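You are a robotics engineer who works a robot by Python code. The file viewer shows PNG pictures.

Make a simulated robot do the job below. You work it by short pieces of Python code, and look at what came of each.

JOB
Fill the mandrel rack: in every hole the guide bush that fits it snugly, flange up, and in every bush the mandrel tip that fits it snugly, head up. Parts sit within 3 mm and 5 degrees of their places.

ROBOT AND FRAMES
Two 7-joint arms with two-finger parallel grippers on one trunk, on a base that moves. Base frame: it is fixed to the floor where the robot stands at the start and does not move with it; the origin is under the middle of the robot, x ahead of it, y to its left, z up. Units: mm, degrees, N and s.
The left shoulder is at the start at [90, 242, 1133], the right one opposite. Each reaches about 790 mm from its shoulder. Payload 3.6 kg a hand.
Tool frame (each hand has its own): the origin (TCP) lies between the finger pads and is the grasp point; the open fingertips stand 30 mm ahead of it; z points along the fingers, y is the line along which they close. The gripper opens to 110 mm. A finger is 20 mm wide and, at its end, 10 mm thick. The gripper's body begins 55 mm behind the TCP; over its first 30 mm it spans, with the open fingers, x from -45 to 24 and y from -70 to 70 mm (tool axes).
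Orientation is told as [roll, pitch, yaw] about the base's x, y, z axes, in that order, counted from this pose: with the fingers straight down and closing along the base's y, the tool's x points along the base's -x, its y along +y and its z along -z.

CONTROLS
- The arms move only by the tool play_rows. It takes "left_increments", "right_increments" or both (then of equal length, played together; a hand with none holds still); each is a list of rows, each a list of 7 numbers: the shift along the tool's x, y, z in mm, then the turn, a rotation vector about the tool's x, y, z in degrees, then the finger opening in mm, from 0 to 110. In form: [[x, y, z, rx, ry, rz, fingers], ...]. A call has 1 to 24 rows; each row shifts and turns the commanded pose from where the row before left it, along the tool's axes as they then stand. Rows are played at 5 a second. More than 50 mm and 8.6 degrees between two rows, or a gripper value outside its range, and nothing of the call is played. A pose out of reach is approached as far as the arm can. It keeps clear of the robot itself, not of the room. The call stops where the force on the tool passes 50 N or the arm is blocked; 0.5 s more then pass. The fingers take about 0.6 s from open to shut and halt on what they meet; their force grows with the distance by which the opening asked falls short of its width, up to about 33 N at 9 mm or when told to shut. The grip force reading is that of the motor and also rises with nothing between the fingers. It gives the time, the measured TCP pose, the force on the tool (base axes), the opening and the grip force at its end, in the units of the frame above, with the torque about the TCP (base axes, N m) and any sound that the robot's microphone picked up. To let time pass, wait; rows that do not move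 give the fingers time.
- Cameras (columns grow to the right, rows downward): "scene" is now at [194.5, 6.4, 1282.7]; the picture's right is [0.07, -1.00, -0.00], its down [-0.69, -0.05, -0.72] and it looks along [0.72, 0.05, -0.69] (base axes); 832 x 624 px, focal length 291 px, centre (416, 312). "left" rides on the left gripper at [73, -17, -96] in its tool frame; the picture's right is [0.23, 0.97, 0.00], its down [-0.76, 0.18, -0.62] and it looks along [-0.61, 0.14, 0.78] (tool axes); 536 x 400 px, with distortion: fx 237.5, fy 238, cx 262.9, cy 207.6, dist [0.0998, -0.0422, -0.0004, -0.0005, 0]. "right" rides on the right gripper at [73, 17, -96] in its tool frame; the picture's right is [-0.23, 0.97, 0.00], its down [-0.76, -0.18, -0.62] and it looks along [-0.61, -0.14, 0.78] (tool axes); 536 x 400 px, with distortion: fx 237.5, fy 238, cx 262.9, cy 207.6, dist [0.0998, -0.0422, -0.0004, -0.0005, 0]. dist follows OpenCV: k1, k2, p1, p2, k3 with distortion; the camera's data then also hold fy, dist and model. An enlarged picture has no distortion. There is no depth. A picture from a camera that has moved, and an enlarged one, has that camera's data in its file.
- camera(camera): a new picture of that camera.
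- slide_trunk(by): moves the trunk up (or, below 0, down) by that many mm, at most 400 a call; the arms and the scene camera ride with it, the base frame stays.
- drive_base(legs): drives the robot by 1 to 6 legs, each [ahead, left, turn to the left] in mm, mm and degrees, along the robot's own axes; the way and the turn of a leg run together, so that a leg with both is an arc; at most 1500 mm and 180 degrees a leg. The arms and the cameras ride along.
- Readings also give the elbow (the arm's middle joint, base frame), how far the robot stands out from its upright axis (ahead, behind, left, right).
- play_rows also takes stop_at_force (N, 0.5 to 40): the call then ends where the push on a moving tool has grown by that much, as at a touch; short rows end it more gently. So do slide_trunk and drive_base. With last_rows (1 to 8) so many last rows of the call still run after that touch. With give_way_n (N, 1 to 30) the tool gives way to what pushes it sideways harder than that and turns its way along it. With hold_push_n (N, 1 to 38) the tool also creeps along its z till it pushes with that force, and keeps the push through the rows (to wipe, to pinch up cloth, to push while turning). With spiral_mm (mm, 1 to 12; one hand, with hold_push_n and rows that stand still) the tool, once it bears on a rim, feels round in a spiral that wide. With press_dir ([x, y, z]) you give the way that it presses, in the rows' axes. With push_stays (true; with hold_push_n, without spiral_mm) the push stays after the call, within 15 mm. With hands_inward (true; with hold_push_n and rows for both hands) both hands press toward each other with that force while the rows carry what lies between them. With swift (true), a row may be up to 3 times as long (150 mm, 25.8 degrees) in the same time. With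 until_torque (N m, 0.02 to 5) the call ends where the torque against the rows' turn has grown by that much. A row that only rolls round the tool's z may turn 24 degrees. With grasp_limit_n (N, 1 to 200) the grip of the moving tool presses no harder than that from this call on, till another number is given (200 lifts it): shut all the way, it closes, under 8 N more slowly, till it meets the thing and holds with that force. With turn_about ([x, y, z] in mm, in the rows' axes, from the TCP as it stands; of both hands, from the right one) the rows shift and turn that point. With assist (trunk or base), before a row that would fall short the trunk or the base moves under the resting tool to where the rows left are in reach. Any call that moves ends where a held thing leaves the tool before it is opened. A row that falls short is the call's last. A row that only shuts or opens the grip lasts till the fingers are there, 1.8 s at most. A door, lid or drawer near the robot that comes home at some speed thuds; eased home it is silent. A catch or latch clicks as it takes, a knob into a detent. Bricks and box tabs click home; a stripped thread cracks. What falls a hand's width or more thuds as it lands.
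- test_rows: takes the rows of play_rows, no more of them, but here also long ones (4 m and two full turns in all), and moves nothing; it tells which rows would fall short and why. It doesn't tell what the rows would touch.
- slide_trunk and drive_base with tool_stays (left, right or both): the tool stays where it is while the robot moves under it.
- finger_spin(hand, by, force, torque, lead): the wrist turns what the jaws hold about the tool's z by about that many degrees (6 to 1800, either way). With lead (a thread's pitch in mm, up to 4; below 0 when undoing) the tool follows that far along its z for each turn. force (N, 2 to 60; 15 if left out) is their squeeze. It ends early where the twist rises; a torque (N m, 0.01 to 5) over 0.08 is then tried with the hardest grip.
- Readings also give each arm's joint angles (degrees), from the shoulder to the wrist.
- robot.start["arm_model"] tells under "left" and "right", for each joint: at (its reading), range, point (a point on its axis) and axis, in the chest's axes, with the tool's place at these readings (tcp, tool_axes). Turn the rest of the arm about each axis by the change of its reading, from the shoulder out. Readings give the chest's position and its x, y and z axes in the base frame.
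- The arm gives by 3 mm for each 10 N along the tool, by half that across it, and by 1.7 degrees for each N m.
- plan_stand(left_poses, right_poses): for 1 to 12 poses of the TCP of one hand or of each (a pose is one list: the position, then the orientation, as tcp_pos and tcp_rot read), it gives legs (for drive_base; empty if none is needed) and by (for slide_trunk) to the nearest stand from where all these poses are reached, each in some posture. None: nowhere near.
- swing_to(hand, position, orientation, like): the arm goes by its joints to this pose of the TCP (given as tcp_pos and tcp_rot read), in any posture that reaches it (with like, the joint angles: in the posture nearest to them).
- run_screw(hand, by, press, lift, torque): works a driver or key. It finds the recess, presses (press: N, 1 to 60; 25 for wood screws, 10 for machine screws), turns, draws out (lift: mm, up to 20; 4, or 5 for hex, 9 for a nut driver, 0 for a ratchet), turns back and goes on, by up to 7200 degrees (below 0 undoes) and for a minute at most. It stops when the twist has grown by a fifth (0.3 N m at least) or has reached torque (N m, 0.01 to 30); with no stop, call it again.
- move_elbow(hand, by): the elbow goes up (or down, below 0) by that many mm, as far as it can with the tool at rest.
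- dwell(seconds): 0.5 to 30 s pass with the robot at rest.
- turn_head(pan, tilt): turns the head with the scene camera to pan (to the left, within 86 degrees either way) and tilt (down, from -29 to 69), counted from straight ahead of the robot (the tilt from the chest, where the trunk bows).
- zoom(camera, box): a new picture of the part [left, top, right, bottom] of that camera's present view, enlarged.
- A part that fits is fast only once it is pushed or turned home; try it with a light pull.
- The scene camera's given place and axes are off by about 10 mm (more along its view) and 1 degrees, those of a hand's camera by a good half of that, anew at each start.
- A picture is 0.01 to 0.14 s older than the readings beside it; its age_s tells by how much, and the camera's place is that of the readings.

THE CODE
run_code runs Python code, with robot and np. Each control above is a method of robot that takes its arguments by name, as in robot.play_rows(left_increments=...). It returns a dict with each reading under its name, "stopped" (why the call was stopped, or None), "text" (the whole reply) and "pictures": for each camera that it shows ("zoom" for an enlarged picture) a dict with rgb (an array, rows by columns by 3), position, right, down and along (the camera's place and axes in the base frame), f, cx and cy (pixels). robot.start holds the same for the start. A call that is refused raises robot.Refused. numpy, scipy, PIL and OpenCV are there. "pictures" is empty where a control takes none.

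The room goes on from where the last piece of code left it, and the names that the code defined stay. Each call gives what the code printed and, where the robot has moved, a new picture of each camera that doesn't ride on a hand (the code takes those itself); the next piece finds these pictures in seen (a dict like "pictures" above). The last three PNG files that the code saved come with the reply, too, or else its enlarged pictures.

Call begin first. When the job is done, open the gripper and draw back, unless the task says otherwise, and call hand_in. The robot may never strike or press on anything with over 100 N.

Request:
begin()

```text
The code runs in /workdir/runs/start0.
clock: 0.0
left_tcp_pos: [500.5, 205.1, 1045.4]
left_tcp_rot: [0.0, 0.0, 0.1]
left_ft_force: [0.3, 0.5, 0.6]
left_wrist_torque: [0.03, 0.0, -0.02]
left_finger_gap: 110.1
left_grip_force: 0.1
left_joint angles: [112.6, 43.5, -86.2, 101.9, 143.5, -123.6, 102.7]
left_elbow: [332.9, 435.0, 1180.8]
right_tcp_pos: [464.6, -248.9, 1036.3]
right_tcp_rot: [-0.1, 0.0, 0.1]
right_ft_force: [0.2, -0.2, 0.2]
right_wrist_torque: [0.0, 0.0, 0.0]
right_finger_gap: 110.0
right_grip_force: 0.0
right_joint angles: [121.0, 53.7, -96.9, 111.9, -114.2, 115.4, -160.4]
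right_elbow: [287.0, -475.3, 1198.9]
trunk travel left (down, up): [-250.0, 513.0]
robot x, y, heading: [1.5, 2.7, 0.2]
stands out: [555.0, 270.0, 501.0, 543.0]
chest position: [70.9, 1.5, 1137.1]
chest axes: [[0.9805, 0.0, -0.1965], [0.0, 1.0, 0.0], [0.1965, 0.0, 0.9805]]
head pan, tilt: [4.0, 44.0]
at 0 s; pictures: scene
```

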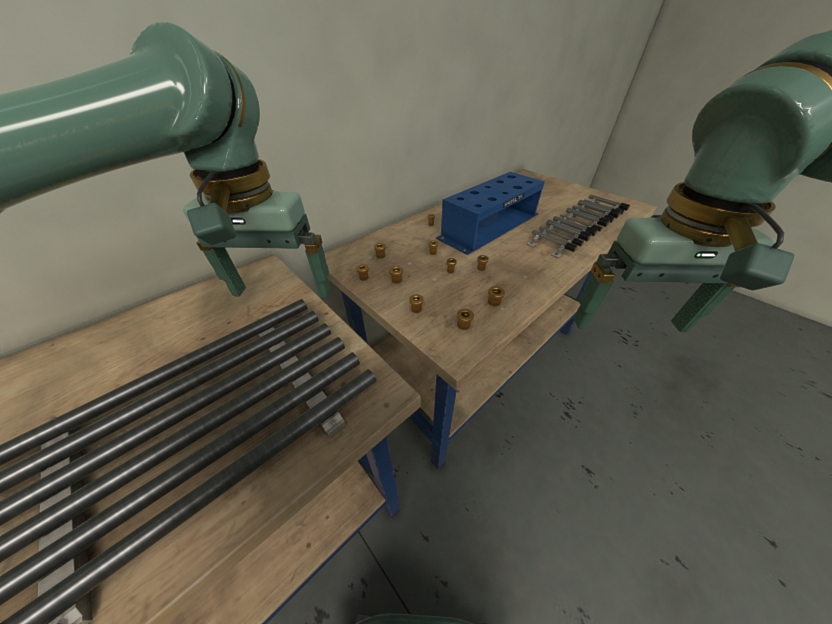

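```python
print(robot.start.keys())
print(robot.start['text'])
print(robot.start['arm_model'])
p=robot.start['pictures']['scene']
print({k:v for k,v in p.items() if k!='rgb'})
r=robot.zoom(camera='scene',box=[420,150,660,330])
r=robot.zoom(camera='scene',box=[330,190,530,340])
```

```text
dict_keys(['stopped', 'text', 'clock', 'left_tcp_pos', 'left_tcp_rot', 'left_ft_force', 'left_wrist_torque', 'left_finger_gap', 'left_grip_force', 'left_joint angles', 'left_elbow', 'right_tcp_pos', 'right_tcp_rot', 'right_ft_force', 'right_wrist_torque', 'right_finger_gap', 'right_grip_force', 'right_joint angles', 'right_elbow', 'trunk travel left (down, up)', 'robot x, y, heading', 'stands out', 'chest position', 'chest axes', 'head pan, tilt', 'pictures', 'arm_model'])
clock: 0.0
left_tcp_pos: [500.5, 205.1, 1045.4]
left_tcp_rot: [0.0, 0.0, 0.1]
left_ft_force: [0.3, 0.5, 0.6]
left_wrist_torque: [0.03, 0.0, -0.02]
left_finger_gap: 110.1
left_grip_force: 0.1
left_joint angles: [112.6, 43.5, -86.2, 101.9, 143.5, -123.6, 102.7]
left_elbow: [332.9, 435.0, 1180.8]
right_tcp_pos: [464.6, -248.9, 1036.3]
right_tcp_rot: [-0.1, 0.0, 0.1]
right_ft_force: [0.2, -0.2, 0.2]
right_wrist_torque: [0.0, 0.0, 0.0]
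right_finger_gap: 110.0
right_grip_force: 0.0
right_joint angles: [121.0, 53.7, -96.9, 111.9, -114.2, 115.4, -160.4]
right_elbow: [287.0, -475.3, 1198.9]
trunk travel left (down, up): [-250.0, 513.0]
robot x, y, heading: [1.5, 2.7, 0.2]
stands out: [555.0, 270.0, 501.0, 543.0]
chest position: [70.9, 1.5, 1137.1]
chest axes: [[0.9805, 0.0, -0.1965], [0.0, 1.0, 0.0], [0.1965, 0.0, 0.9805]]
head pan, tilt: [4.0, 44.0]
{'left': {'at': [112.6, 43.46, -86.25, 101.9, 143.55, -123.62, 102.65], 'range': [[-66.0, 170.0], [-23.0, 147.0], [-147.0, 147.0], [2.0, 144.0], [-164.0, 164.0], [-164.0, 164.0], [-172.0, 172.0]], 'point': [[19.3, 173.7, 0.2], [19.3, 241.7, 0.2], [82.0, 306.1, 26.3], [246.0, 435.2, 96.8], [310.9, 372.1, 130.7], [400.4, 205.6, 181.6], [411.2, 205.6, 127.7]], 'axis': [[0.0, -1.0, 0.0], [-0.3849, 0.0, 0.9229], [-0.6699, -0.6879, -0.2794], [0.4257, -0.0475, -0.9036], [-0.4571, 0.8505, -0.2601], [-0.9269, 0.189, 0.3242], [-0.1966, 0.0002, 0.9805]], 'slides': [False, False, False, False, False, False, False], 'tcp': [437.8, 205.5, -4.7], 'tool_axes': [[-0.9805, -0.0008, -0.1966], [-0.0008, 1.0, -0.0004], [0.1966, -0.0002, -0.9805]]}, 'right': {'at': [121.0, 53.73, -96.91, 111.86, -114.2, 115.36, -160.39], 'range': [[-66.0, 170.0], [-23.0, 147.0], [-147.0, 147.0], [2.0, 144.0], [-164.0, 164.0], [-164.0, 164.0], [-172.0, 172.0]], 'point': [[19.3, -173.7, 0.2], [19.3, -241.7, 0.2], [66.7, -317.1, 28.7], [199.2, -476.1, 104.4], [267.6, -413.6, 132.0], [366.6, -248.1, 166.0], [377.4, -248.1, 112.1]], 'axis': [[0.0, -1.0, 0.0], [0.5156, 0.0, -0.8568], [0.5069, -0.8062, 0.3051], [-0.4288, 0.0712, 0.9006], [0.5053, 0.8453, 0.1737], [-0.1866, 0.8158, -0.5475], [0.1965, 0.0001, -0.9805]], 'slides': [False, False, False, False, False, False, False], 'tcp': [403.9, -248.1, -20.3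], 'tool_axes': [[-0.9805, 0.0001, -0.1965], [0.0001, 1.0, 0.0001], [0.1965, 0.0001, -0.9805]]}}
{'position': array([ 194.5,    6.4, 1282.7]), 'right': array([ 6.920e-02, -9.976e-01, -1.000e-04]), 'down': array([-0.6932, -0.048 , -0.7191]), 'along': array([ 0.7174,  0.0498, -0.6949]), 'f': 291.4, 'cx': 416.0, 'cy': 312.0, 'age_s': 0.031}
at 0 s; pictures: 002_zoom.png, 003_zoom.png
```

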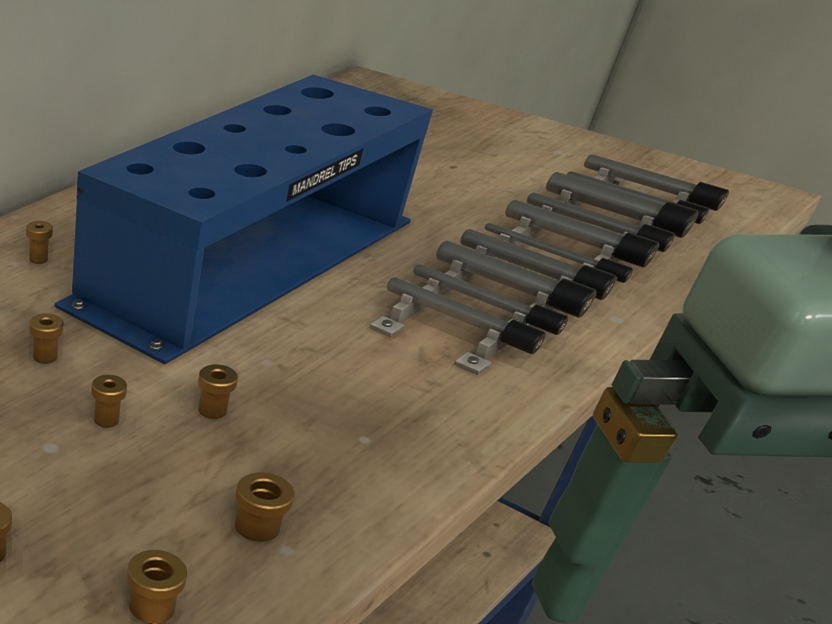

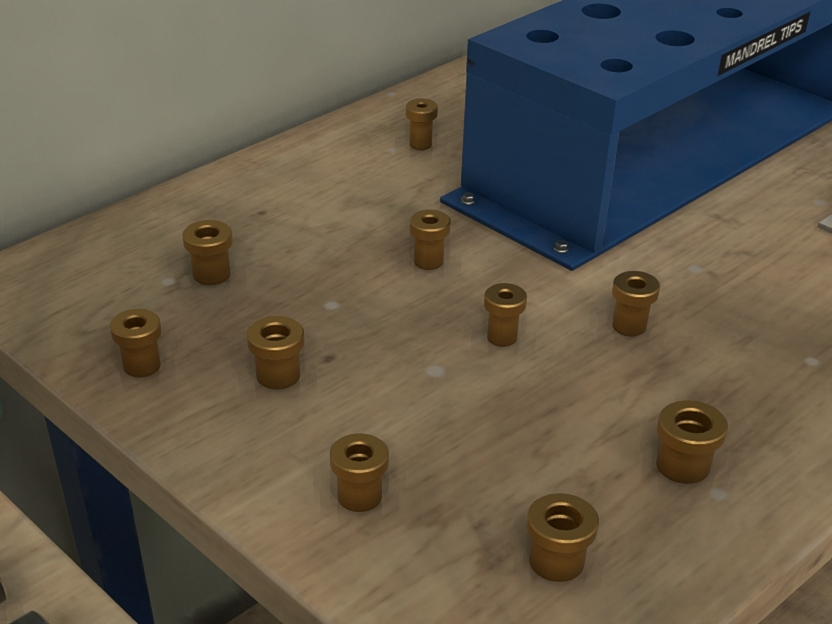

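```python
import cv2, time, pickle
from PIL import Image
from scipy.spatial.transform import Rotation as Rot
np.set_printoptions(precision=2,suppress=True,linewidth=160)
def K_of(p):
    return np.array([[p['f'],0,p['cx']],[0,p.get('fy',p['f']),p['cy']],[0,0,1.]])
def ray(p,u,v):
    if p.get('dist') is not None:
        x,y=cv2.undistortPoints(np.array([[[u,v]]],float),K_of(p),np.array(p['dist'],float))[0,0]
    else:
        x=(u-p['cx'])/p['f']; y=(v-p['cy'])/p.get('fy',p['f'])
    d=np.array(p['right'])*x+np.array(p['down'])*y+np.array(p['along'])
    return d/np.linalg.norm(d)
def onz(p,u,v,z):
    d=ray(p,u,v); o=np.array(p['position'])
    return o+d*(z-o[2])/d[2]
p0=robot.start['pictures']['scene']
print('leg foot',onz(p0,439,467,0))
for z in (700,750,800,850):
    print(z,[onz(p0,*q,z) for q in [(457,380),(657,207),(326,252),(523,169),(419,396),(276,254)]], onz(p0,447,392,z-30))
def save(img,name):
    Image.fromarray(np.ascontiguousarray(img).astype(np.uint8)).save(name)
r=robot.turn_head(pan=-50,tilt=40); a=robot.camera(camera='scene')['pictures']['scene']; save(a['rgb'],'a.png')
r=robot.turn_head(pan=60,tilt=45); b=robot.camera(camera='scene')['pictures']['scene']; save(b['rgb'],'b.png')
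r=robot.turn_head(pan=-10,tilt=44)
print(r['text'])
```

```text
leg foot [616.12 -58.45   0.  ]
700 [array([576.37, -62.33, 700.  ]), array([ 1564.  , -1006.89,   700.  ]), array([1088.32,  398.34,  700.  ]), array([2039.43, -492.67,  700.  ]), array([529.25,  22.99, 700.  ]), array([1062.79,  575.28,  700.  ])] [561.47 -41.32 670.  ]
750 [array([543.6 , -56.44, 750.  ]), array([1446.49, -919.95,  750.  ]), array([1011.62,  364.71,  750.  ]), array([1881.12, -449.84,  750.  ]), array([500.52,  21.57, 750.  ]), array([988.28, 526.47, 750.  ])] [531.52 -37.43 720.  ]
800 [array([510.83, -50.54, 800.  ]), array([1328.98, -833.  ,  800.  ]), array([934.93, 331.08, 800.  ]), array([1722.81, -407.02,  800.  ]), array([471.8 ,  20.15, 800.  ]), array([913.78, 477.65, 800.  ])] [501.58 -33.54 770.  ]
850 [array([478.06, -44.64, 850.  ]), array([1211.46, -746.05,  850.  ]), array([858.23, 297.45, 850.  ]), array([1564.5, -364.2,  850. ]), array([443.08,  18.72, 850.  ]), array([839.27, 428.84, 850.  ])] [471.63 -29.64 820.  ]
clock: 5.7
left_tcp_pos: [500.7, 205.0, 1045.3]
left_tcp_rot: [0.0, 0.1, 0.2]
left_ft_force: [0.0, 0.9, 0.6]
left_wrist_torque: [0.02, -0.01, -0.01]
left_finger_gap: 110.1
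left_grip_force: 0.1
left_joint angles: [112.6, 43.4, -86.3, 101.8, 143.6, -123.6, 102.6]
left_elbow: [331.3, 431.5, 1181.7]
right_tcp_pos: [464.8, -249.1, 1036.2]
right_tcp_rot: [-0.1, 0.1, 0.1]
right_ft_force: [0.0, -0.6, 0.9]
right_wrist_torque: [0.0, -0.04, -0.03]
right_finger_gap: 110.0
right_grip_force: 0.0
right_joint angles: [121.0, 53.7, -96.9, 111.8, -114.2, 115.4, -160.5]
right_elbow: [287.0, -475.3, 1198.9]
trunk travel left (down, up): [-250.0, 513.0]
robot x, y, heading: [1.5, 2.7, 0.2]
stands out: [556.0, 270.0, 501.0, 543.0]
chest position: [70.9, 1.5, 1137.1]
chest axes: [[0.9805, 0.0, -0.1965], [0.0, 1.0, 0.0], [0.1965, 0.0, 0.9805]]
head pan, tilt: [-9.9, 44.0]
at 6 s; pictures: scene, a.png, b.png
```

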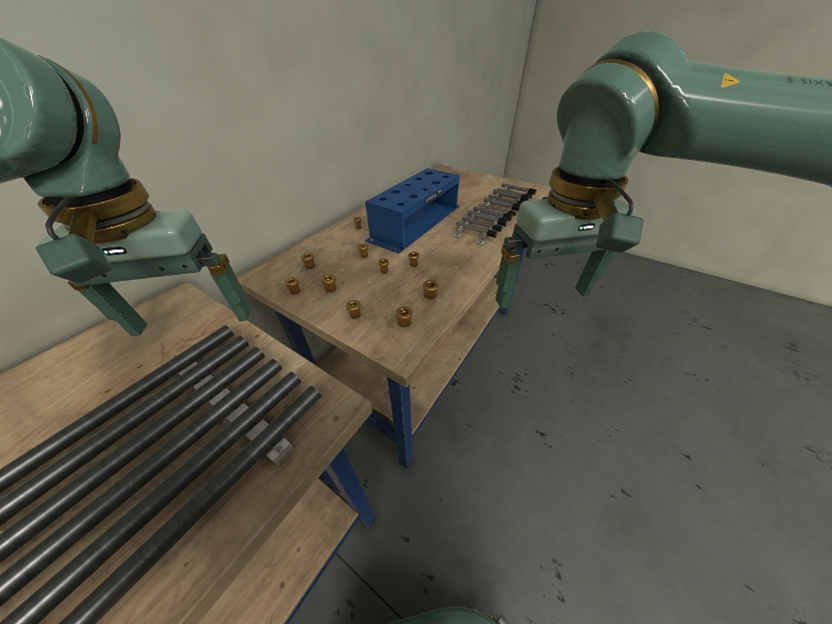

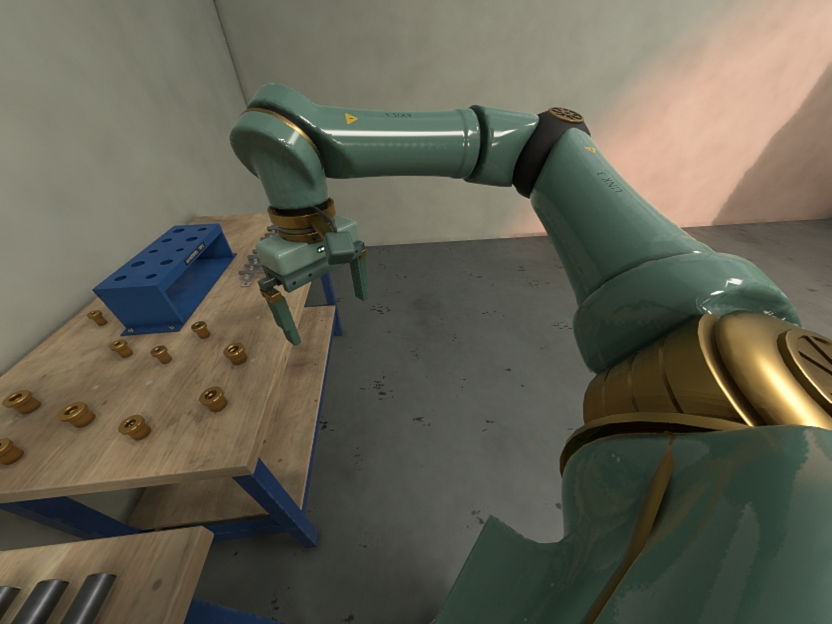

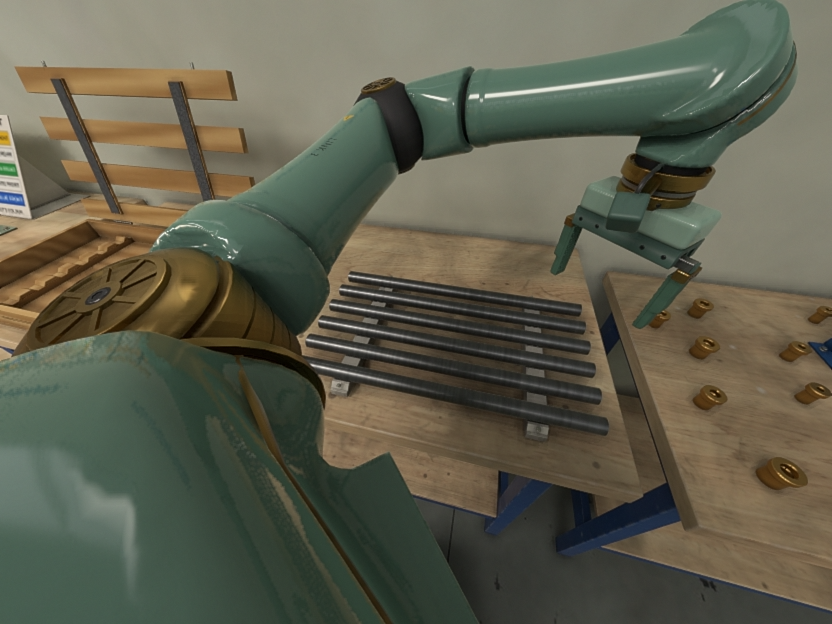

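```python
L=robot.camera(camera='left')['pictures']['left']; R=robot.camera(camera='right')['pictures']['right']
print({k:v for k,v in L.items() if k!='rgb'})
save(L['rgb'],'a.png'); save(R['rgb'],'b.png')
import inspect
print([m for m in dir(robot) if not m.startswith('_')])
```

```text
{'position': array([ 426.2,  189.3, 1141.2]), 'right': array([-0.23,  0.97,  0.  ]), 'down': array([0.76, 0.18, 0.62]), 'along': array([ 0.61,  0.14, -0.78]), 'f': 237.5, 'cx': 262.9, 'cy': 207.6, 'fy': 238.0, 'dist': array([ 0.1 , -0.04, -0.  , -0.  ,  0.  ]), 'model': 'radial', 'age_s': 0.035}
['Refused', 'start']
at 6 s; pictures: a.png, b.png
```

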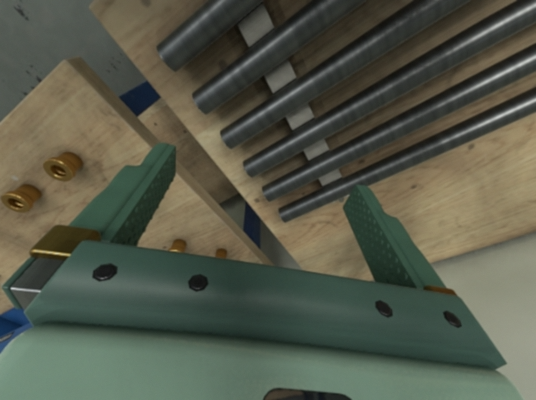

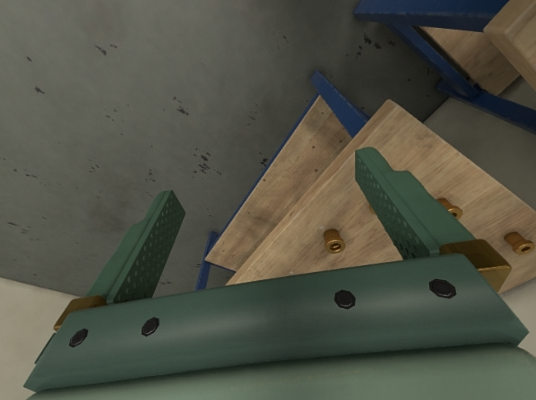

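```python
def tri(obs):
    A=np.zeros((3,3));b=np.zeros(3)
    for p,u,v in obs:
        d=ray(p,u,v);o=np.array(p['position']);M=np.eye(3)-np.outer(d,d);A+=M;b+=M@o
    X=np.linalg.solve(A,b)
    res=[np.linalg.norm(np.cross(X-np.array(p['position']),ray(p,u,v))) for p,u,v in obs]
    return X,np.array(res)
print(tri([(p0,457,380),(R,391,99),(L,66,59)]))
print(tri([(p0,465,314),(R,335,246)]))
for z in (780,800):
  print([onz(p0,*q,z) for q in [(457,380),(657,207),(326,252),(523,169),(468,254),(436,238),(538,214),(533,244),(556,256)]])
```

```text
(array([542.27, -61.56, 740.77]), array([7.59, 7.78, 1.12]))
(array([ 977.63, -126.88,  578.52]), array([38.98, 38.98]))
[array([523.94, -52.9 , 780.  ]), array([1375.98, -867.78,  780.  ]), array([965.61, 344.53, 780.  ]), array([1786.13, -424.15,  780.  ]), array([ 985.03, -101.71,  780.  ]), array([1075.86,    0.04,  780.  ]), array([1281.22, -383.82,  780.  ]), array([1059.41, -317.41,  780.  ]), array([ 992.55, -373.06,  780.  ])]
[array([510.83, -50.54, 800.  ]), array([1328.98, -833.  ,  800.  ]), array([934.93, 331.08, 800.  ]), array([1722.81, -407.02,  800.  ]), array([953.58, -97.41, 800.  ]), array([1040.8 ,    0.29,  800.  ]), array([1237.98, -368.3 ,  800.  ]), array([1025.  , -304.52,  800.  ]), array([ 960.8 , -357.96,  800.  ])]
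at 6 s; pictures: none, as the robot has not moved
```

```python
r=robot.drive_base(legs=[[-83,-87,0],[0,0,46],[0,-1030,0]])
print(r['text'])
r=robot.turn_head(pan=0,tilt=40)
```

```text
clock: 14.7
left_tcp_pos: [860.7, -291.3, 1045.2]
left_tcp_rot: [0.0, 0.1, 47.0]
left_ft_force: [-0.3, -0.3, 0.0]
left_wrist_torque: [-0.01, 0.01, 0.01]
left_finger_gap: 110.1
left_grip_force: 0.0
left_joint angles: [112.6, 43.4, -86.3, 101.8, 143.6, -123.6, 102.6]
left_elbow: [575.5, -257.0, 1180.9]
right_tcp_pos: [1166.7, -627.5, 1036.8]
right_tcp_rot: [0.0, 0.1, 47.0]
right_ft_force: [-0.4, 0.2, 0.7]
right_wrist_torque: [0.0, -0.02, -0.01]
right_finger_gap: 110.0
right_grip_force: 0.0
right_joint angles: [121.0, 53.7, -96.9, 111.8, -114.2, 115.4, -160.5]
right_elbow: [1213.4, -912.7, 1198.2]
trunk travel left (down, up): [-250.0, 513.0]
robot x, y, heading: [669.5, -797.4, 46.8]
stands out: [556.0, 307.0, 502.0, 543.0]
chest position: [717.2, -744.8, 1135.9]
chest axes: [[0.6689, 0.7169, -0.1965], [-0.7312, 0.6821, -0.0005], [0.1337, 0.1441, 0.9805]]
head pan, tilt: [-9.9, 44.0]
at 16 s; pictures: scene
```

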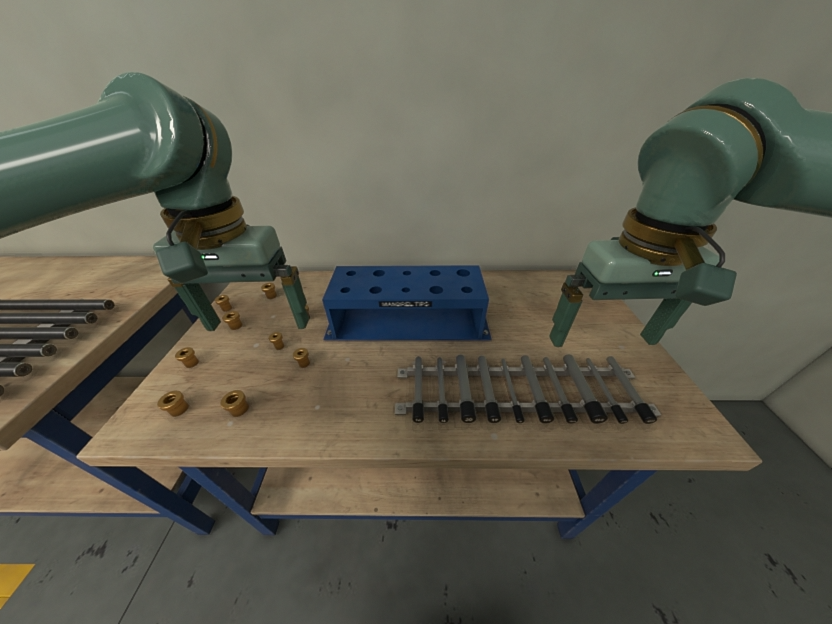

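```python
p1=seen['scene']
print(p1['position'])
for a_,b_ in [((457,380),(77,459)),((657,207),(762,462)),((468,254),(323,340)),((538,214),(493,340))]:
    print(tri([(p0,*a_),(p1,*b_)]))
for z in (750,):
  print([onz(p1,*q,z) for q in [(77,459),(762,462),(323,340),(493,340)]])
z1=robot.zoom(camera='scene',box=[310,230,510,380])['pictures']['zoom']
z2=robot.zoom(camera='scene',box=[385,290,675,480])['pictures']['zoom']
z3=robot.zoom(camera='scene',box=[130,270,350,435])['pictures']['zoom']
print({k:v for k,v in z1.items() if k!='rgb'},z1['rgb'].shape)
```

```text
[ 804.5 -652.8 1289.2]
(array([527.31, -63.21, 757.69]), array([12.51, 12.51]))
(array([1407.48, -900.78,  760.46]), array([8.73, 8.73]))
(array([ 991.91, -107.91,  766.34]), array([9.12, 9.12]))
(array([1311.68, -399.89,  758.81]), array([7.56, 7.56]))
[array([517.29, -67.95, 750.  ]), array([1409.37, -909.49,  750.  ]), array([ 990.71, -102.32,  750.  ]), array([1311.13, -402.03,  750.  ])]
{'position': array([ 804.5, -652.8, 1289.2]), 'right': array([ 0.73, -0.68,  0.  ]), 'down': array([-0.44, -0.47, -0.77]), 'along': array([ 0.52,  0.56, -0.64]), 'f': 1212.0, 'cx': 441.0, 'cy': 341.1, 'age_s': 0.045} (624, 832, 3)
at 16 s; pictures: 015_zoom.png, 016_zoom.png, 017_zoom.png
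```

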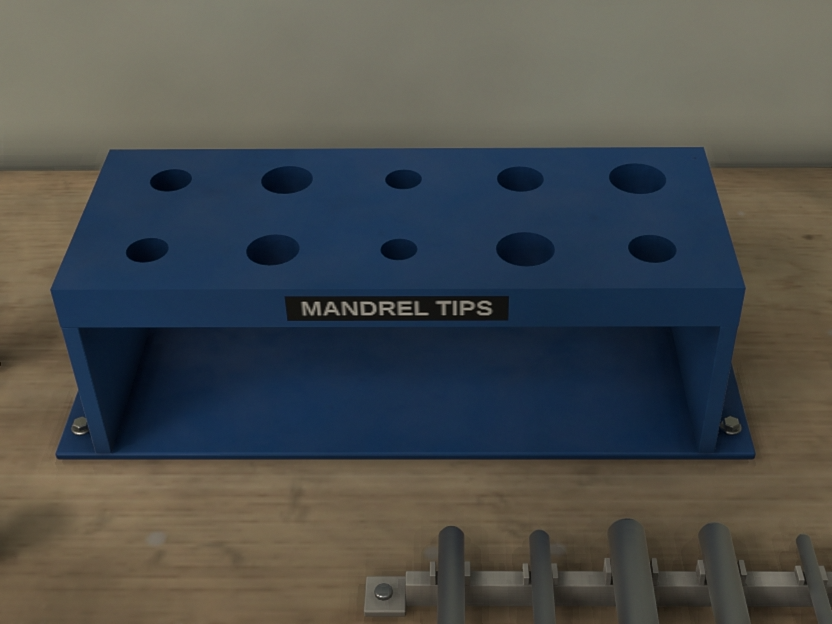

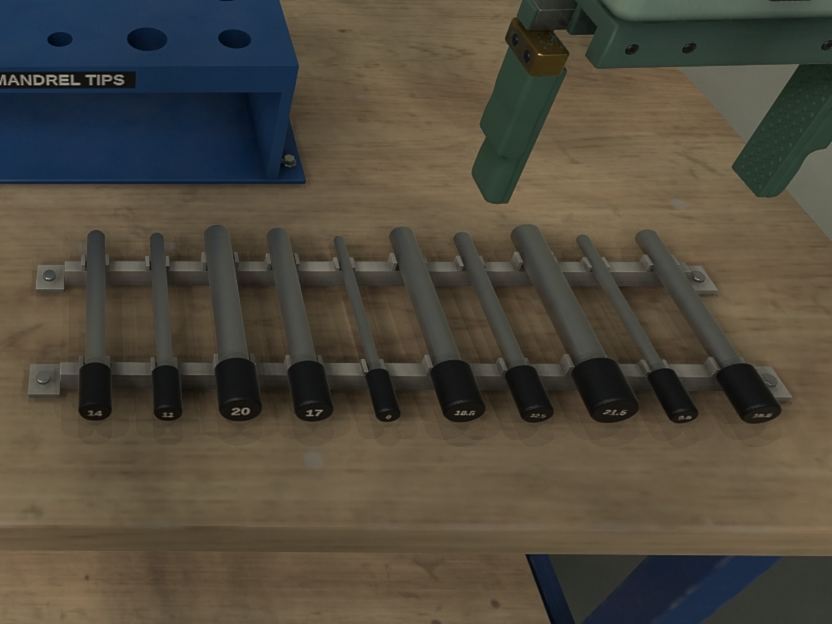

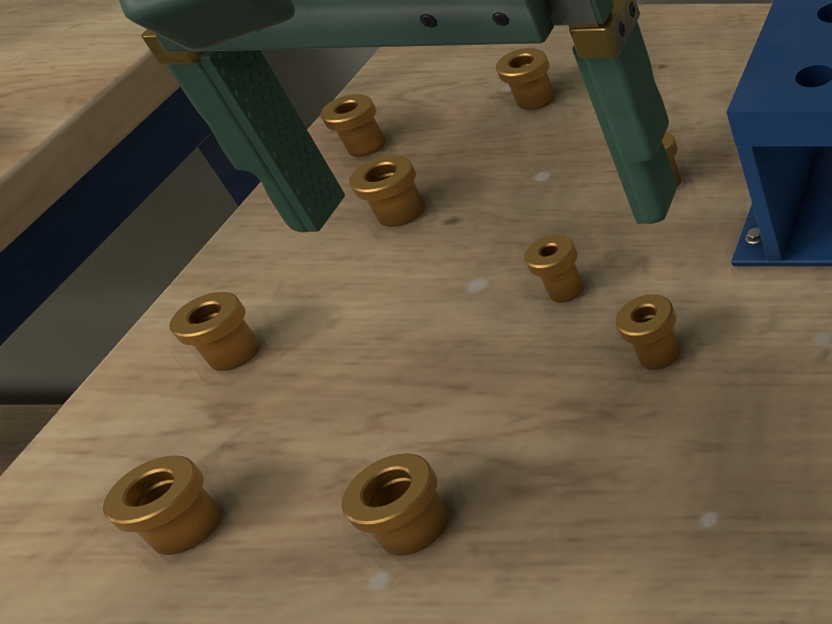

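```python
TH=46.8; O=np.array([669.5,-797.4,0])
RW=Rot.from_euler('z',TH,degrees=True).as_matrix()
def toW(X): return RW.T@(np.array(X)-O)
def toB(X): return RW@np.array(X,float)+O
def picW(p):
    q=dict(p); q['position']=toW(p['position'])
    for k in('right','down','along'): q[k]=RW.T@np.array(p[k])
    return q
z1w,z2w,z3w,p1w=map(picW,(z1,z2,z3,p1))
print('base corners',onz(z1w,56,458,755),onz(z1w,755,458,755))
for z in(860,870,880,890):
    print(z,[onz(z1w,*q,z) for q in[(51,290),(745,288),(110,150),(704,147)]])
hp=[(171,180),(287,180),(403,179),(520,179),(637,178),(147,250),(273,250),(399,249),(525,249),(652,249)]
for q in hp: print(onz(z1w,*q,875))
print('tips')
for q in [(95,413),(168,414),(240,411),(315,412),(388,416),(464,412),(538,415),(614,412),(684,417),(762,415),(96,235),(646,236)]: print(onz(z2w,*q,780))
print('bush')
for q in [(150,487),(389,485),(205,313),(645,313),(549,250),(382,172),(347,107),(521,60)]: print(onz(z3w,*q,790))
```

```text
base corners [721.3  238.23 755.  ] [ 722.14 -191.32  755.  ]
860 [array([754.06, 227.69, 860.  ]), array([ 756.75, -174.81,  860.  ]), array([909.26, 226.26, 860.  ]), array([ 913.96, -176.8 ,  860.  ])]
870 [array([741.1, 222.4, 870. ]), array([ 743.73, -170.73,  870.  ]), array([892.69, 221.  , 870.  ]), array([ 897.27, -172.67,  870.  ])]
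880 [array([728.14, 217.11, 880.  ]), array([ 730.71, -166.64,  880.  ]), array([876.11, 215.74, 880.  ]), array([ 880.59, -168.54,  880.  ])]
890 [array([715.18, 211.82, 890.  ]), array([ 717.68, -162.55,  890.  ]), array([859.53, 210.49, 890.  ]), array([ 863.9, -164.4,  890. ])]
[848.28 172.24 875.  ]
[848.42  99.06 875.  ]
[849.73  25.9  875.  ]
[849.88 -48.01 875.  ]
[ 851.19 -122.05  875.  ]
[772.89 173.24 875.  ]
[773.04  99.74 875.  ]
[774.18  26.27 875.  ]
[774.32 -47.31 875.  ]
[ 774.47 -121.47  875.  ]
tips
[486.89  -2.84 780.  ]
[486.27 -50.73 780.  ]
[488.49 -98.25 780.  ]
[ 487.88 -147.45  780.  ]
[ 485.14 -194.67  780.  ]
[ 488.07 -245.39  780.  ]
[ 486.04 -293.16  780.  ]
[ 488.26 -343.98  780.  ]
[ 484.82 -388.08  780.  ]
[ 486.33 -439.96  780.  ]
[639.75  -4.18 780.  ]
[ 639.57 -441.81  780.  ]
bush
[525.63 485.57 790.  ]
[527.07 361.89 790.  ]
[646.07 530.62 790.  ]
[646.59 265.03 790.  ]
[700.24 342.99 790.  ]
[776.57 487.43 790.  ]
[850.74 549.79 790.  ]
[911.93 443.89 790.  ]
at 16 s; pictures: none, as the robot has not moved
```

```python
R0=np.diag([-1.,1,-1])
def Rof(rpy): return Rot.from_euler('xyz',rpy,degrees=True).as_matrix()@R0
def rpyof(Rm): return Rot.from_matrix(Rm@R0.T).as_euler('xyz',degrees=True)
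def Rw(roll=0,pitch=0,yaw=0): return Rof([roll,pitch,yaw])   # orientation in W frame
def poseB(P,Rm): return [float(x) for x in list(toB(P))+list(rpyof(RW@Rm))]
for name,ps in [('back mid',[[838,26,930]]),('back all',[[838,170,930],[838,-120,930],[765,170,1000]]),('far bush',[[950,300,820],[912,444,820]])]:
    r=robot.plan_stand(left_poses=[poseB(P,Rw()) for P in ps]); print(name,r['text'])
r=robot.turn_head(pan=0,tilt=69)
```

```text
back mid legs: [[150.0, 0.0, 0.0], [0.0, 0.0, -30.0]]
by: -100.0
back all legs: [[150.0, -75.0, 0.0], [0.0, 0.0, -30.0]]
by: -200.0
far bush legs: [[225.0, 225.0, 0.0], [0.0, 0.0, -30.0]]
by: -100.0
at 17 s; pictures: scene
```

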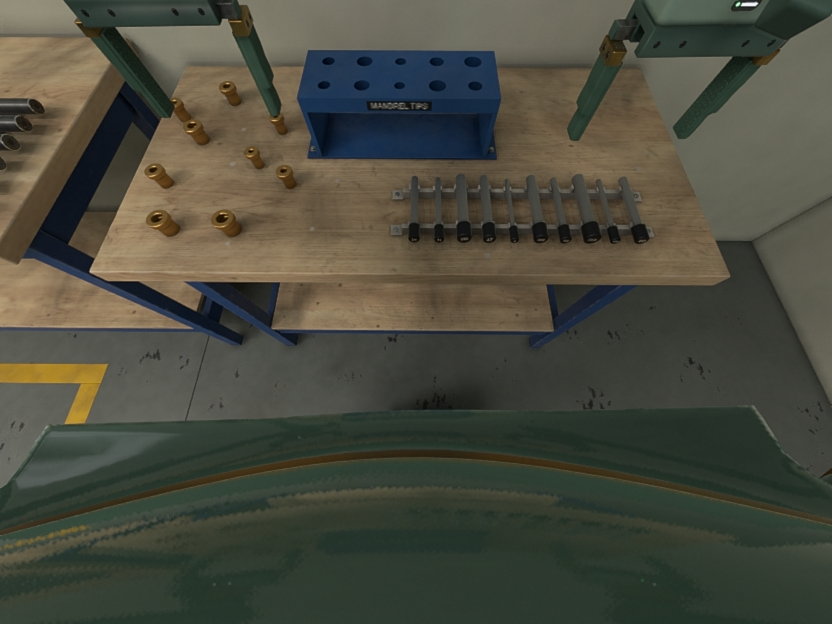

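```python
ST={}
def upd(r):
    for k,v in r.items():
        if k not in('pictures','text'): ST[k]=v
    return r
upd(r)
def pose(h):
    return toW(ST[h+'_tcp_pos']), RW.T@Rof(ST[h+'_tcp_rot'])
def basew():
    x,y,hd=ST['robot x, y, heading']; P=toW([x,y,0]); return np.array([P[0],P[1],hd-TH])
def force(h): return RW.T@np.array(ST[h+'_ft_force'])
def torque(h): return RW.T@np.array(ST[h+'_wrist_torque'])
GR={'left':110.,'right':110.}
def mkrows(P0,R0_,P1,R1,g,step=40,astep=8,n=None):
    P1=np.array(P1,float)
    rv=Rot.from_matrix(R0_.T@R1).as_rotvec(); ang=np.degrees(np.linalg.norm(rv))
    if n is None: n=max(1,int(np.ceil(max(np.linalg.norm(P1-P0)/step,ang/astep))))
    rows=[];Rc=R0_.copy()
    for i in range(n):
        d=Rc.T@((P1-P0)/n)
        rows.append([float(x) for x in list(d)+list(np.degrees(rv/n))+[g]])
        Rc=Rc@Rot.from_rotvec(rv/n).as_matrix()
    return rows
def play(h,rows,**kw):
    r=None
    for i in range(0,len(rows),24):
        r=upd(robot.play_rows(**{h+'_increments':rows[i:i+24]},**kw))
        if r['stopped']: break
    return r
def show(h):
    P,Rm=pose(h)
    print(h,'P',P,'rpy',rpyof(Rm),'F',force(h),'T',torque(h),'gap',ST[h+'_finger_gap'],'gf',ST[h+'_grip_force'])
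def move(h,P=None,Rm=None,g=None,step=40,astep=8,quiet=False,**kw):
    P0,R0_=pose(h)
    if P is None:P=P0
    if Rm is None:Rm=R0_
    if g is not None: GR[h]=float(g)
    r=play(h,mkrows(P0,R0_,P,Rm,GR[h],step,astep),**kw)
    P2,R2=pose(h)
    e=np.linalg.norm(P2-np.array(P)); ea=np.degrees(Rot.from_matrix(R2.T@Rm).magnitude())
    if r['stopped'] or ((e>3 or ea>1.5) and not quiet): print('MOVE',h,'stopped:',r['stopped'],'err %.1f mm %.1f deg'%(e,ea)); 
    return r
def test(h,P,Rm):
    P0,R0_=pose(h)
    rows=mkrows(P0,R0_,P,Rm,GR[h])
    if len(rows)>24: rows=mkrows(P0,R0_,P,Rm,GR[h],n=24)
    return robot.test_rows(**{h+'_increments':rows})
def cam(c):
    r=robot.camera(camera=c); return picW(r['pictures'][c])
show('left');show('right');print(basew())
print(test('right',[400,-330,1050],Rw(0,65,-30))['text'])
```

```text
left P [ 499.8   206.65 1045.3 ] rpy [0.  0.1 0.2] F [-0.07  0.07 -0.1 ] T [0.02 0.04 0.  ] gap 110.1 gf 0.1
right P [ 464.2  -246.56 1036.6 ] rpy [0.  0.1 0.2] F [ 0.04 -1.06  0.8 ] T [ 0.01 -0.02  0.  ] gap 110.0 gf 0.0
[-0.06  0.21  0.  ]
right hand would fall short: row 5, 6, 7, 8, 9 (row 5: joint 7 at its end (1 is at the shoulder); short by 9.0 mm and 6.0 degrees; another posture of the arm reaches the last pose; with assist the robot looks for a place from which the rows are in reach)
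at 17 s; pictures: scene
```

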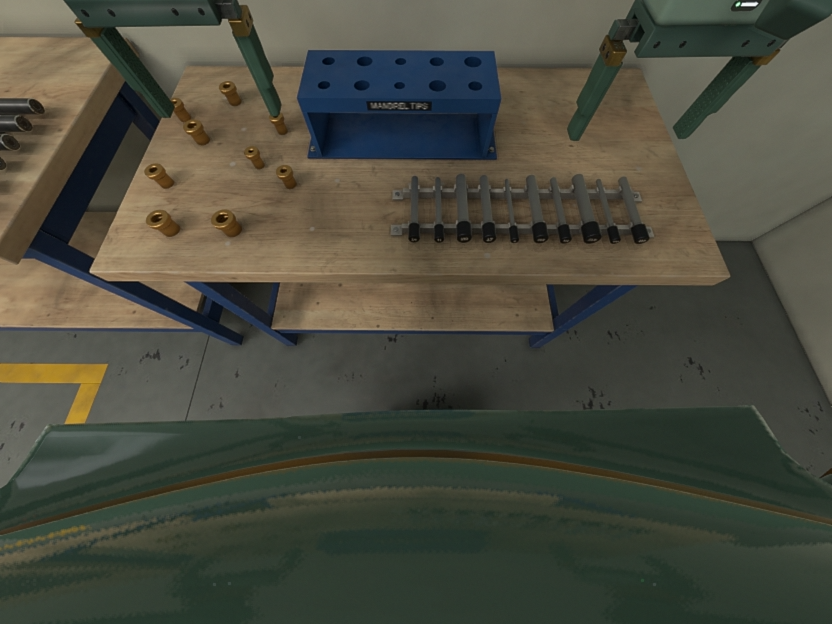

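```python
AM=robot.start['arm_model']
def chestW():
    return toW(ST['chest position']), RW.T@np.array(ST['chest axes'])
print(np.array(ST['chest axes']))
def fk_c(h,q,full=False):
    m=AM[h]; Rr=np.eye(3); t=np.zeros(3); pts=[];axs=[]
    for i in range(7):
        a=np.array(m['axis'][i]);a/=np.linalg.norm(a);p=np.array(m['point'][i])
        pts.append(Rr@p+t);axs.append(Rr@a)
        Ri=Rot.from_rotvec(a*np.radians(q[i]-m['at'][i])).as_matrix()
        t=Rr@(p-Ri@p)+t; Rr=Rr@Ri
    P=Rr@np.array(m['tcp'])+t; Rt=Rr@np.array(m['tool_axes']).T
    return (P,Rt,np.array(pts),np.array(axs)) if full else (P,Rt)
C,Rc=chestW()
for h in('left','right'):
    P,Rt=fk_c(h,ST[h+'_joint angles'])
    for Rc_ in (RW.T@np.array(ST['chest axes']),RW.T@np.array(ST['chest axes']).T):
        print(h,C+Rc_@P,pose(h)[0])
print(test('left',[400,250,1050],Rw(0,60,0))['text'])
```

```text
[[ 0.67  0.72 -0.2 ]
 [-0.73  0.68  0.  ]
 [ 0.13  0.14  0.98]]
left [ 241.57 -444.08 1219.37] [ 499.8   206.65 1045.3 ]
left [ 498.79  207.48 1045.07] [ 499.8   206.65 1045.3 ]
right [-201.78 -387.52 1134.67] [ 464.2  -246.56 1036.6 ]
right [ 463.97 -246.02 1036.75] [ 464.2  -246.56 1036.6 ]
left hand would fall short: row 3, 4, 5, 6, 7, 8 (row 3: joint 5 at its end (1 is at the shoulder); short by 10.0 mm and 5.0 degrees; another posture of the arm reaches the last pose; with assist the robot looks for a place from which the rows are in reach)
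at 17 s; pictures: scene
```

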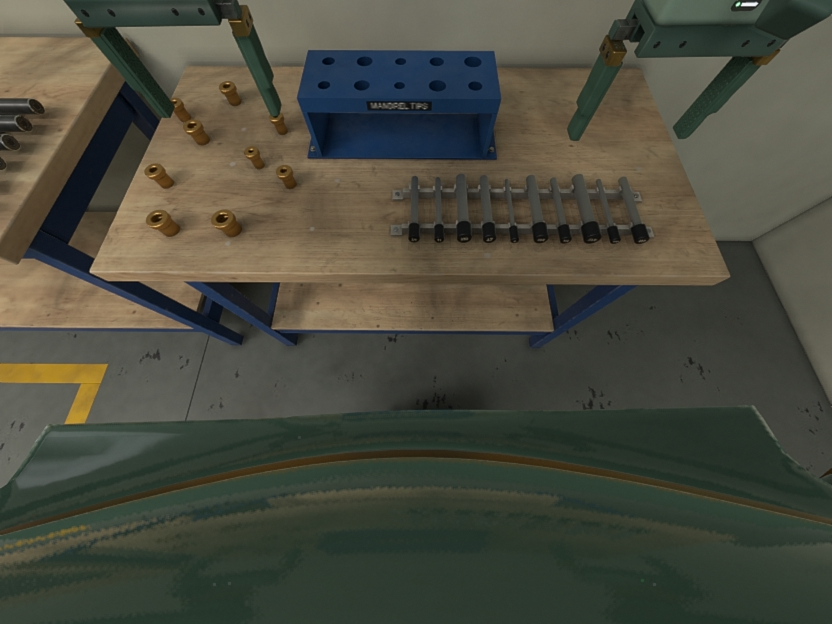

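```python
for yw in(-120,120):
    print(yw,test('left',[450,250,1080],Rw(0,0,yw))['text'])
```

```text
-120 every row is in reach
120 left hand would fall short: row 14, 15 (row 14: joint 3, 7 at its end (1 is at the shoulder); short by 4.0 mm and 4.0 degrees; another posture of the arm reaches the last pose; with assist the robot looks for a place from which the rows are in reach)
at 17 s; pictures: scene
```

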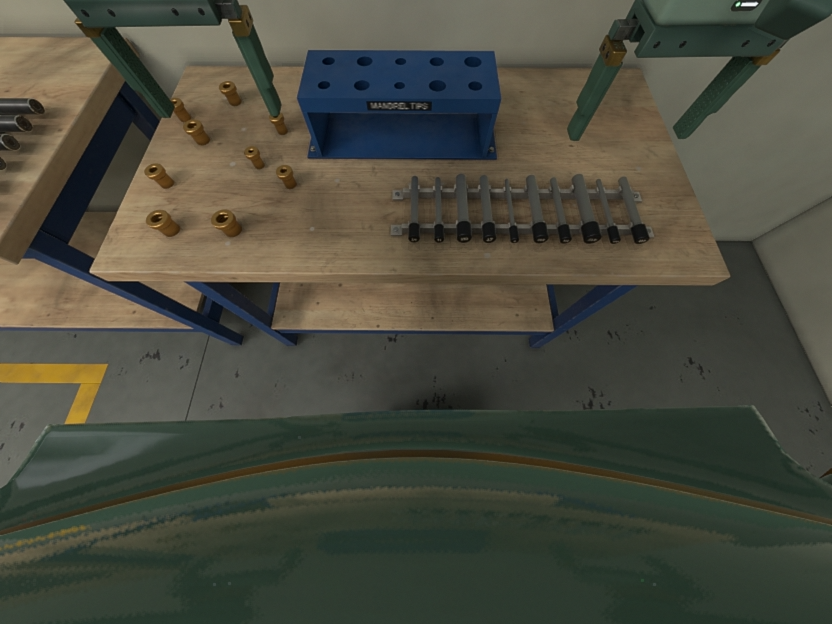

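```python
robot.turn_head(pan=0,tilt=45)
r=move('left',[450,250,1080],Rw(0,0,-120)); show('left'); print(ST['left_joint angles'],ST['chest position'],ST['stands out'])
L=cam('left'); save(cv2.resize(L['rgb'],None,fx=1.6,fy=1.6),'a.png')
print(L['position'],L['along'],L['down'])
```

```text
left P [ 448.42  251.13 1079.2 ] rpy [  -0.2   -0.1 -120.2] F [-0.28  0.15 -0.5 ] T [-0.05 -0.02 -0.01] gap 110.1 gf 0.1
[113.4, 53.5, -78.3, 111.8, 156.2, -136.0, -8.0] [717.5, -744.9, 1133.5] [519.0, 307.0, 545.0, 543.0]
[ 471.4   322.64 1174.6 ] [-0.18 -0.6  -0.78] [-0.23 -0.75  0.62]
at 22 s; pictures: scene, a.png
```

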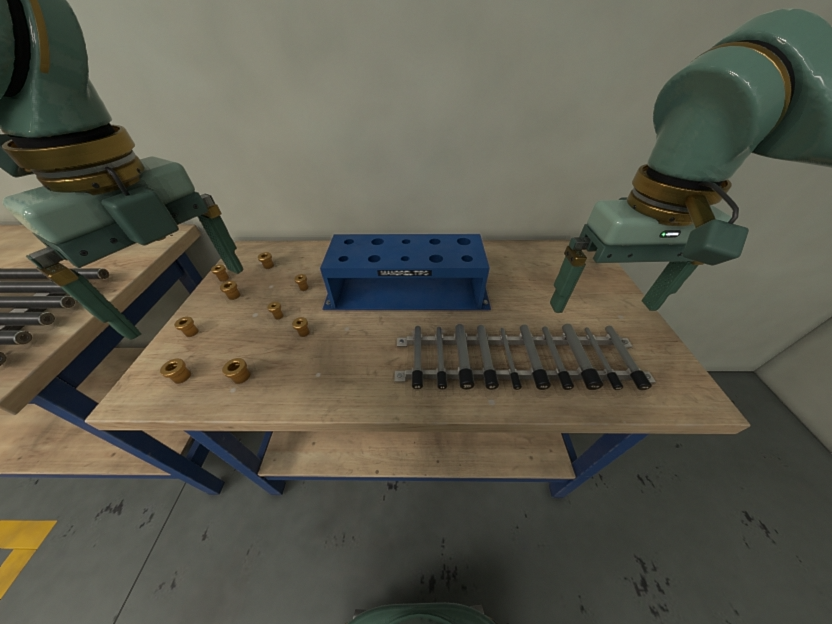

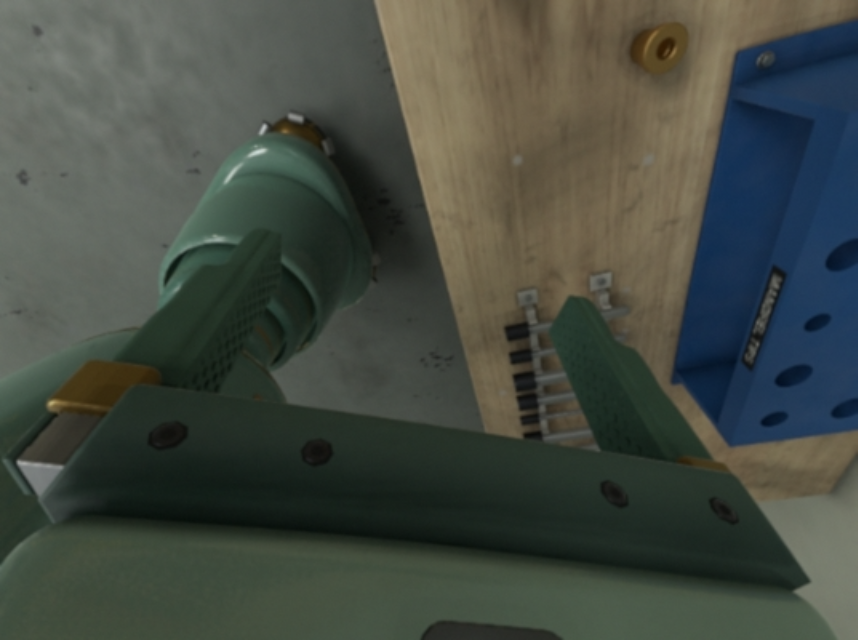

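```python
move('left',[450,250,1080],Rw(0,0,0))
move('right',[430,-280,1080],Rw(0,0,0))
r=upd(robot.drive_base(legs=[[165,0,0]])); print(r['stopped'],basew())
def chestinfo():
    C=toW(ST['chest position']); A=RW.T@np.array(ST['chest axes']).T
    print('chest',C,'rel',C-np.array([*basew()[:2],0]),'pitch',np.degrees(np.arcsin(-A[2,0])),ST['trunk travel left (down, up)'])
chestinfo()
r=upd(robot.slide_trunk(by=-80)); chestinfo(); show('left'); show('right')
r=upd(robot.slide_trunk(by=80)); chestinfo(); show('left'); show('right')
```

```text
None [162.07   1.98   0.3 ]
chest [ 233.98    0.92 1134.8 ] rel [  71.92   -1.06 1134.8 ] pitch 11.542806819749975 [-247.0, 516.0]
chest [ 264.7     1.37 1055.7 ] rel [ 103.06   -0.62 1055.7 ] pitch 16.78612740952534 [-167.0, 596.0]
left P [ 610.58  248.94 1002.  ] rpy [ 0.1 -0.5  0.1] F [ 0.3   0.56 -0.1 ] T [ 0.01 -0.03 -0.01] gap 110.1 gf 0.0
right P [ 590.49 -279.82 1002.6 ] rpy [ 0.1 -0.1  0.2] F [-0.69  0.59 -0.3 ] T [ 0.02 -0.02 -0.02] gap 110.0 gf 0.1
chest [ 233.99    1.07 1134.3 ] rel [  72.2    -0.92 1134.3 ] pitch 11.560350912204596 [-247.0, 516.0]
left P [ 612.13  248.89 1081.4 ] rpy [ 0.1 -0.5  0.1] F [-0.54  0.72 -0.1 ] T [0.01 0.01 0.  ] gap 110.1 gf 0.1
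right P [ 590.85 -279.62 1079.5 ] rpy [0.1 0.3 0.2] F [ 0.36  0.06 -0.9 ] T [0. 0. 0.] gap 110.0 gf 0.0
at 33 s; pictures: scene
```

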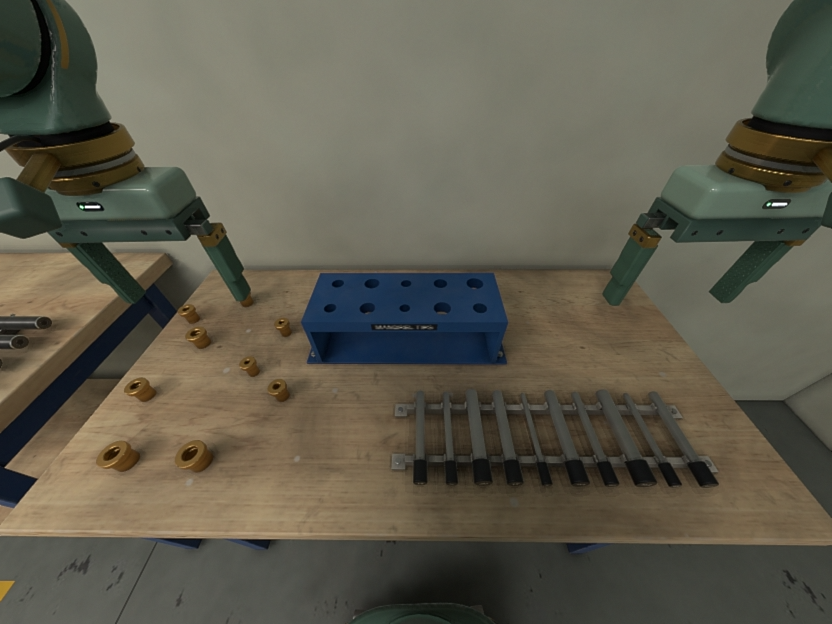

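```python
def drive_to(x,y,hd,**kw):
    b=basew(); a=np.radians(b[2]); d=np.array([x-b[0],y-b[1]])
    ah=d[0]*np.cos(a)+d[1]*np.sin(a); lf=-d[0]*np.sin(a)+d[1]*np.cos(a)
    legs=[]
    if np.hypot(ah,lf)>3: legs.append([float(ah),float(lf),0])
    if abs(hd-b[2])>0.7: legs.append([0,0,float(hd-b[2])])
    if legs:
        r=upd(robot.drive_base(legs=legs,**kw)); print('drive',r['stopped'],basew())
move('left',[600,250,1130],Rw(0,0,0))
move('right',[520,-300,1130],Rw(0,0,0))
drive_to(165,100,-35)
r=upd(robot.slide_trunk(by=-80)); chestinfo(); show('left'); show('right')
upd(robot.turn_head(pan=40,tilt=42))
for P in [[838,-120,940],[838,170,940],[912,444,820],[850,550,820],[525,485,820],[525,360,820],[960,260,820]]:
    for yw in (0,-35):
        print(P,yw,test('left',P,Rw(0,0,yw))['text'][:200])
```

```text
MOVE right stopped: None err 4.1 mm 0.1 deg
drive None [163.38  95.4  -34.9 ]
chest [ 248.53   38.32 1056.  ] rel [  85.22  -57.15 1056.  ] pitch 16.80408201156805 [-167.0, 596.0]
left P [ 665.85   51.45 1050.4 ] rpy [  0.1  -0.4 -35. ] F [ 0.16  0.7  -0.5 ] T [-0.03  0.02 -0.01] gap 110.1 gf 0.0
right P [ 287.06 -351.85 1052.9 ] rpy [  0.   0. -35.] F [ 0.14 -0.    0.6 ] T [0.02 0.02 0.01] gap 110.0 gf 0.0
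[838, -120, 940] 0 every row is in reach
[838, -120, 940] -35 every row is in reach
[838, 170, 940] 0 every row is in reach
[838, 170, 940] -35 every row is in reach
[912, 444, 820] 0 every row is in reach
[912, 444, 820] -35 every row is in reach
[850, 550, 820] 0 every row is in reach
[850, 550, 820] -35 every row is in reach
[525, 485, 820] 0 left hand would fall short: row 4, 5, 6, 7, 8, 9, 10, 11, 12, 13 (row 4: joint 1, 5 at its end (1 is at the shoulder); short by 10.0 mm and 1.0 degrees; another posture of the arm reaches the last pos
[525, 485, 820] -35 left hand would fall short: row 4, 5, 6, 7, 8, 9, 10, 11, 12, 13 (row 4: joint 1, 5 at its end (1 is at the shoulder); short by 10.0 mm and 0.0 degrees; another posture of the arm reaches the last pos
[525, 360, 820] 0 left hand would fall short: row 5, 6, 7, 8, 9, 10, 11 (row 5: joint 4 at its end (1 is at the shoulder); short by 32.0 mm and 3.0 degrees; the last pose is in reach with the trunk moved by 150.0 mm; w
[525, 360, 820] -35 left hand would fall short: row 5, 6, 7, 8, 9, 10, 11 (row 5: joint 4 at its end (1 is at the shoulder); short by 32.0 mm and 0.0 degrees; the last pose is in reach with the trunk moved by 150.0 mm; w
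[960, 260, 820] 0 every row is in reach
[960, 260, 820] -35 every row is in reach
at 41 s; pictures: scene
```

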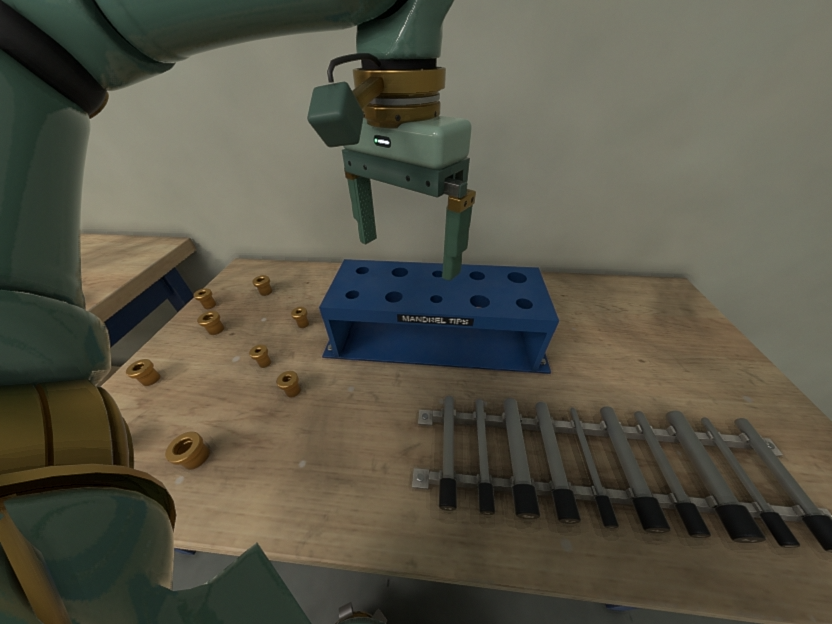

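```python
def zoom(c,box):
    r=robot.zoom(camera=c,box=[float(b) for b in box]); return picW(r['pictures']['zoom'])
move('left',[800,30,990],Rw(0,0,-13)); show('left')
L=cam('left'); save(cv2.resize(L['rgb'],None,fx=1.6,fy=1.6),'a.png')
Z=zoom('left',[134,0,402,200]); print(Z['rgb'].shape,{k:v for k,v in Z.items() if k!='rgb'}); save(Z['rgb'],'b.png')
Z2=zoom('left',[220,60,310,127]); print(Z2['rgb'].shape,{k:v for k,v in Z2.items() if k!='rgb'}); save(Z2['rgb'],'c.png')
print(L['position'],L['along'])
```

```text
MOVE left stopped: None err 4.9 mm 0.0 deg
left P [795.63  27.77 990.4 ] rpy [  0.   0. -13.] F [ 0.2 -0.5  0. ] T [-0.01 -0.01  0.01] gap 110.1 gf 0.0
(396, 536, 3) {'position': array([ 721.98,   29.8 , 1085.6 ]), 'right': array([-0.,  1.,  0.]), 'down': array([0.78, 0.  , 0.62]), 'along': array([ 0.62,  0.  , -0.78]), 'f': 487.5, 'cx': 257.9, 'cy': 407.7, 'age_s': 0.051}
(396, 536, 3) {'position': array([ 721.98,   29.8 , 1085.6 ]), 'right': array([-0.,  1.,  0.]), 'down': array([0.78, 0.  , 0.62]), 'along': array([ 0.62,  0.  , -0.78]), 'f': 1434.8, 'cx': 255.4, 'cy': 868.6, 'age_s': 0.051}
[ 721.98   29.8  1085.6 ] [ 0.62  0.   -0.78]
at 43 s; pictures: scene, a.png, b.png, c.png
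```

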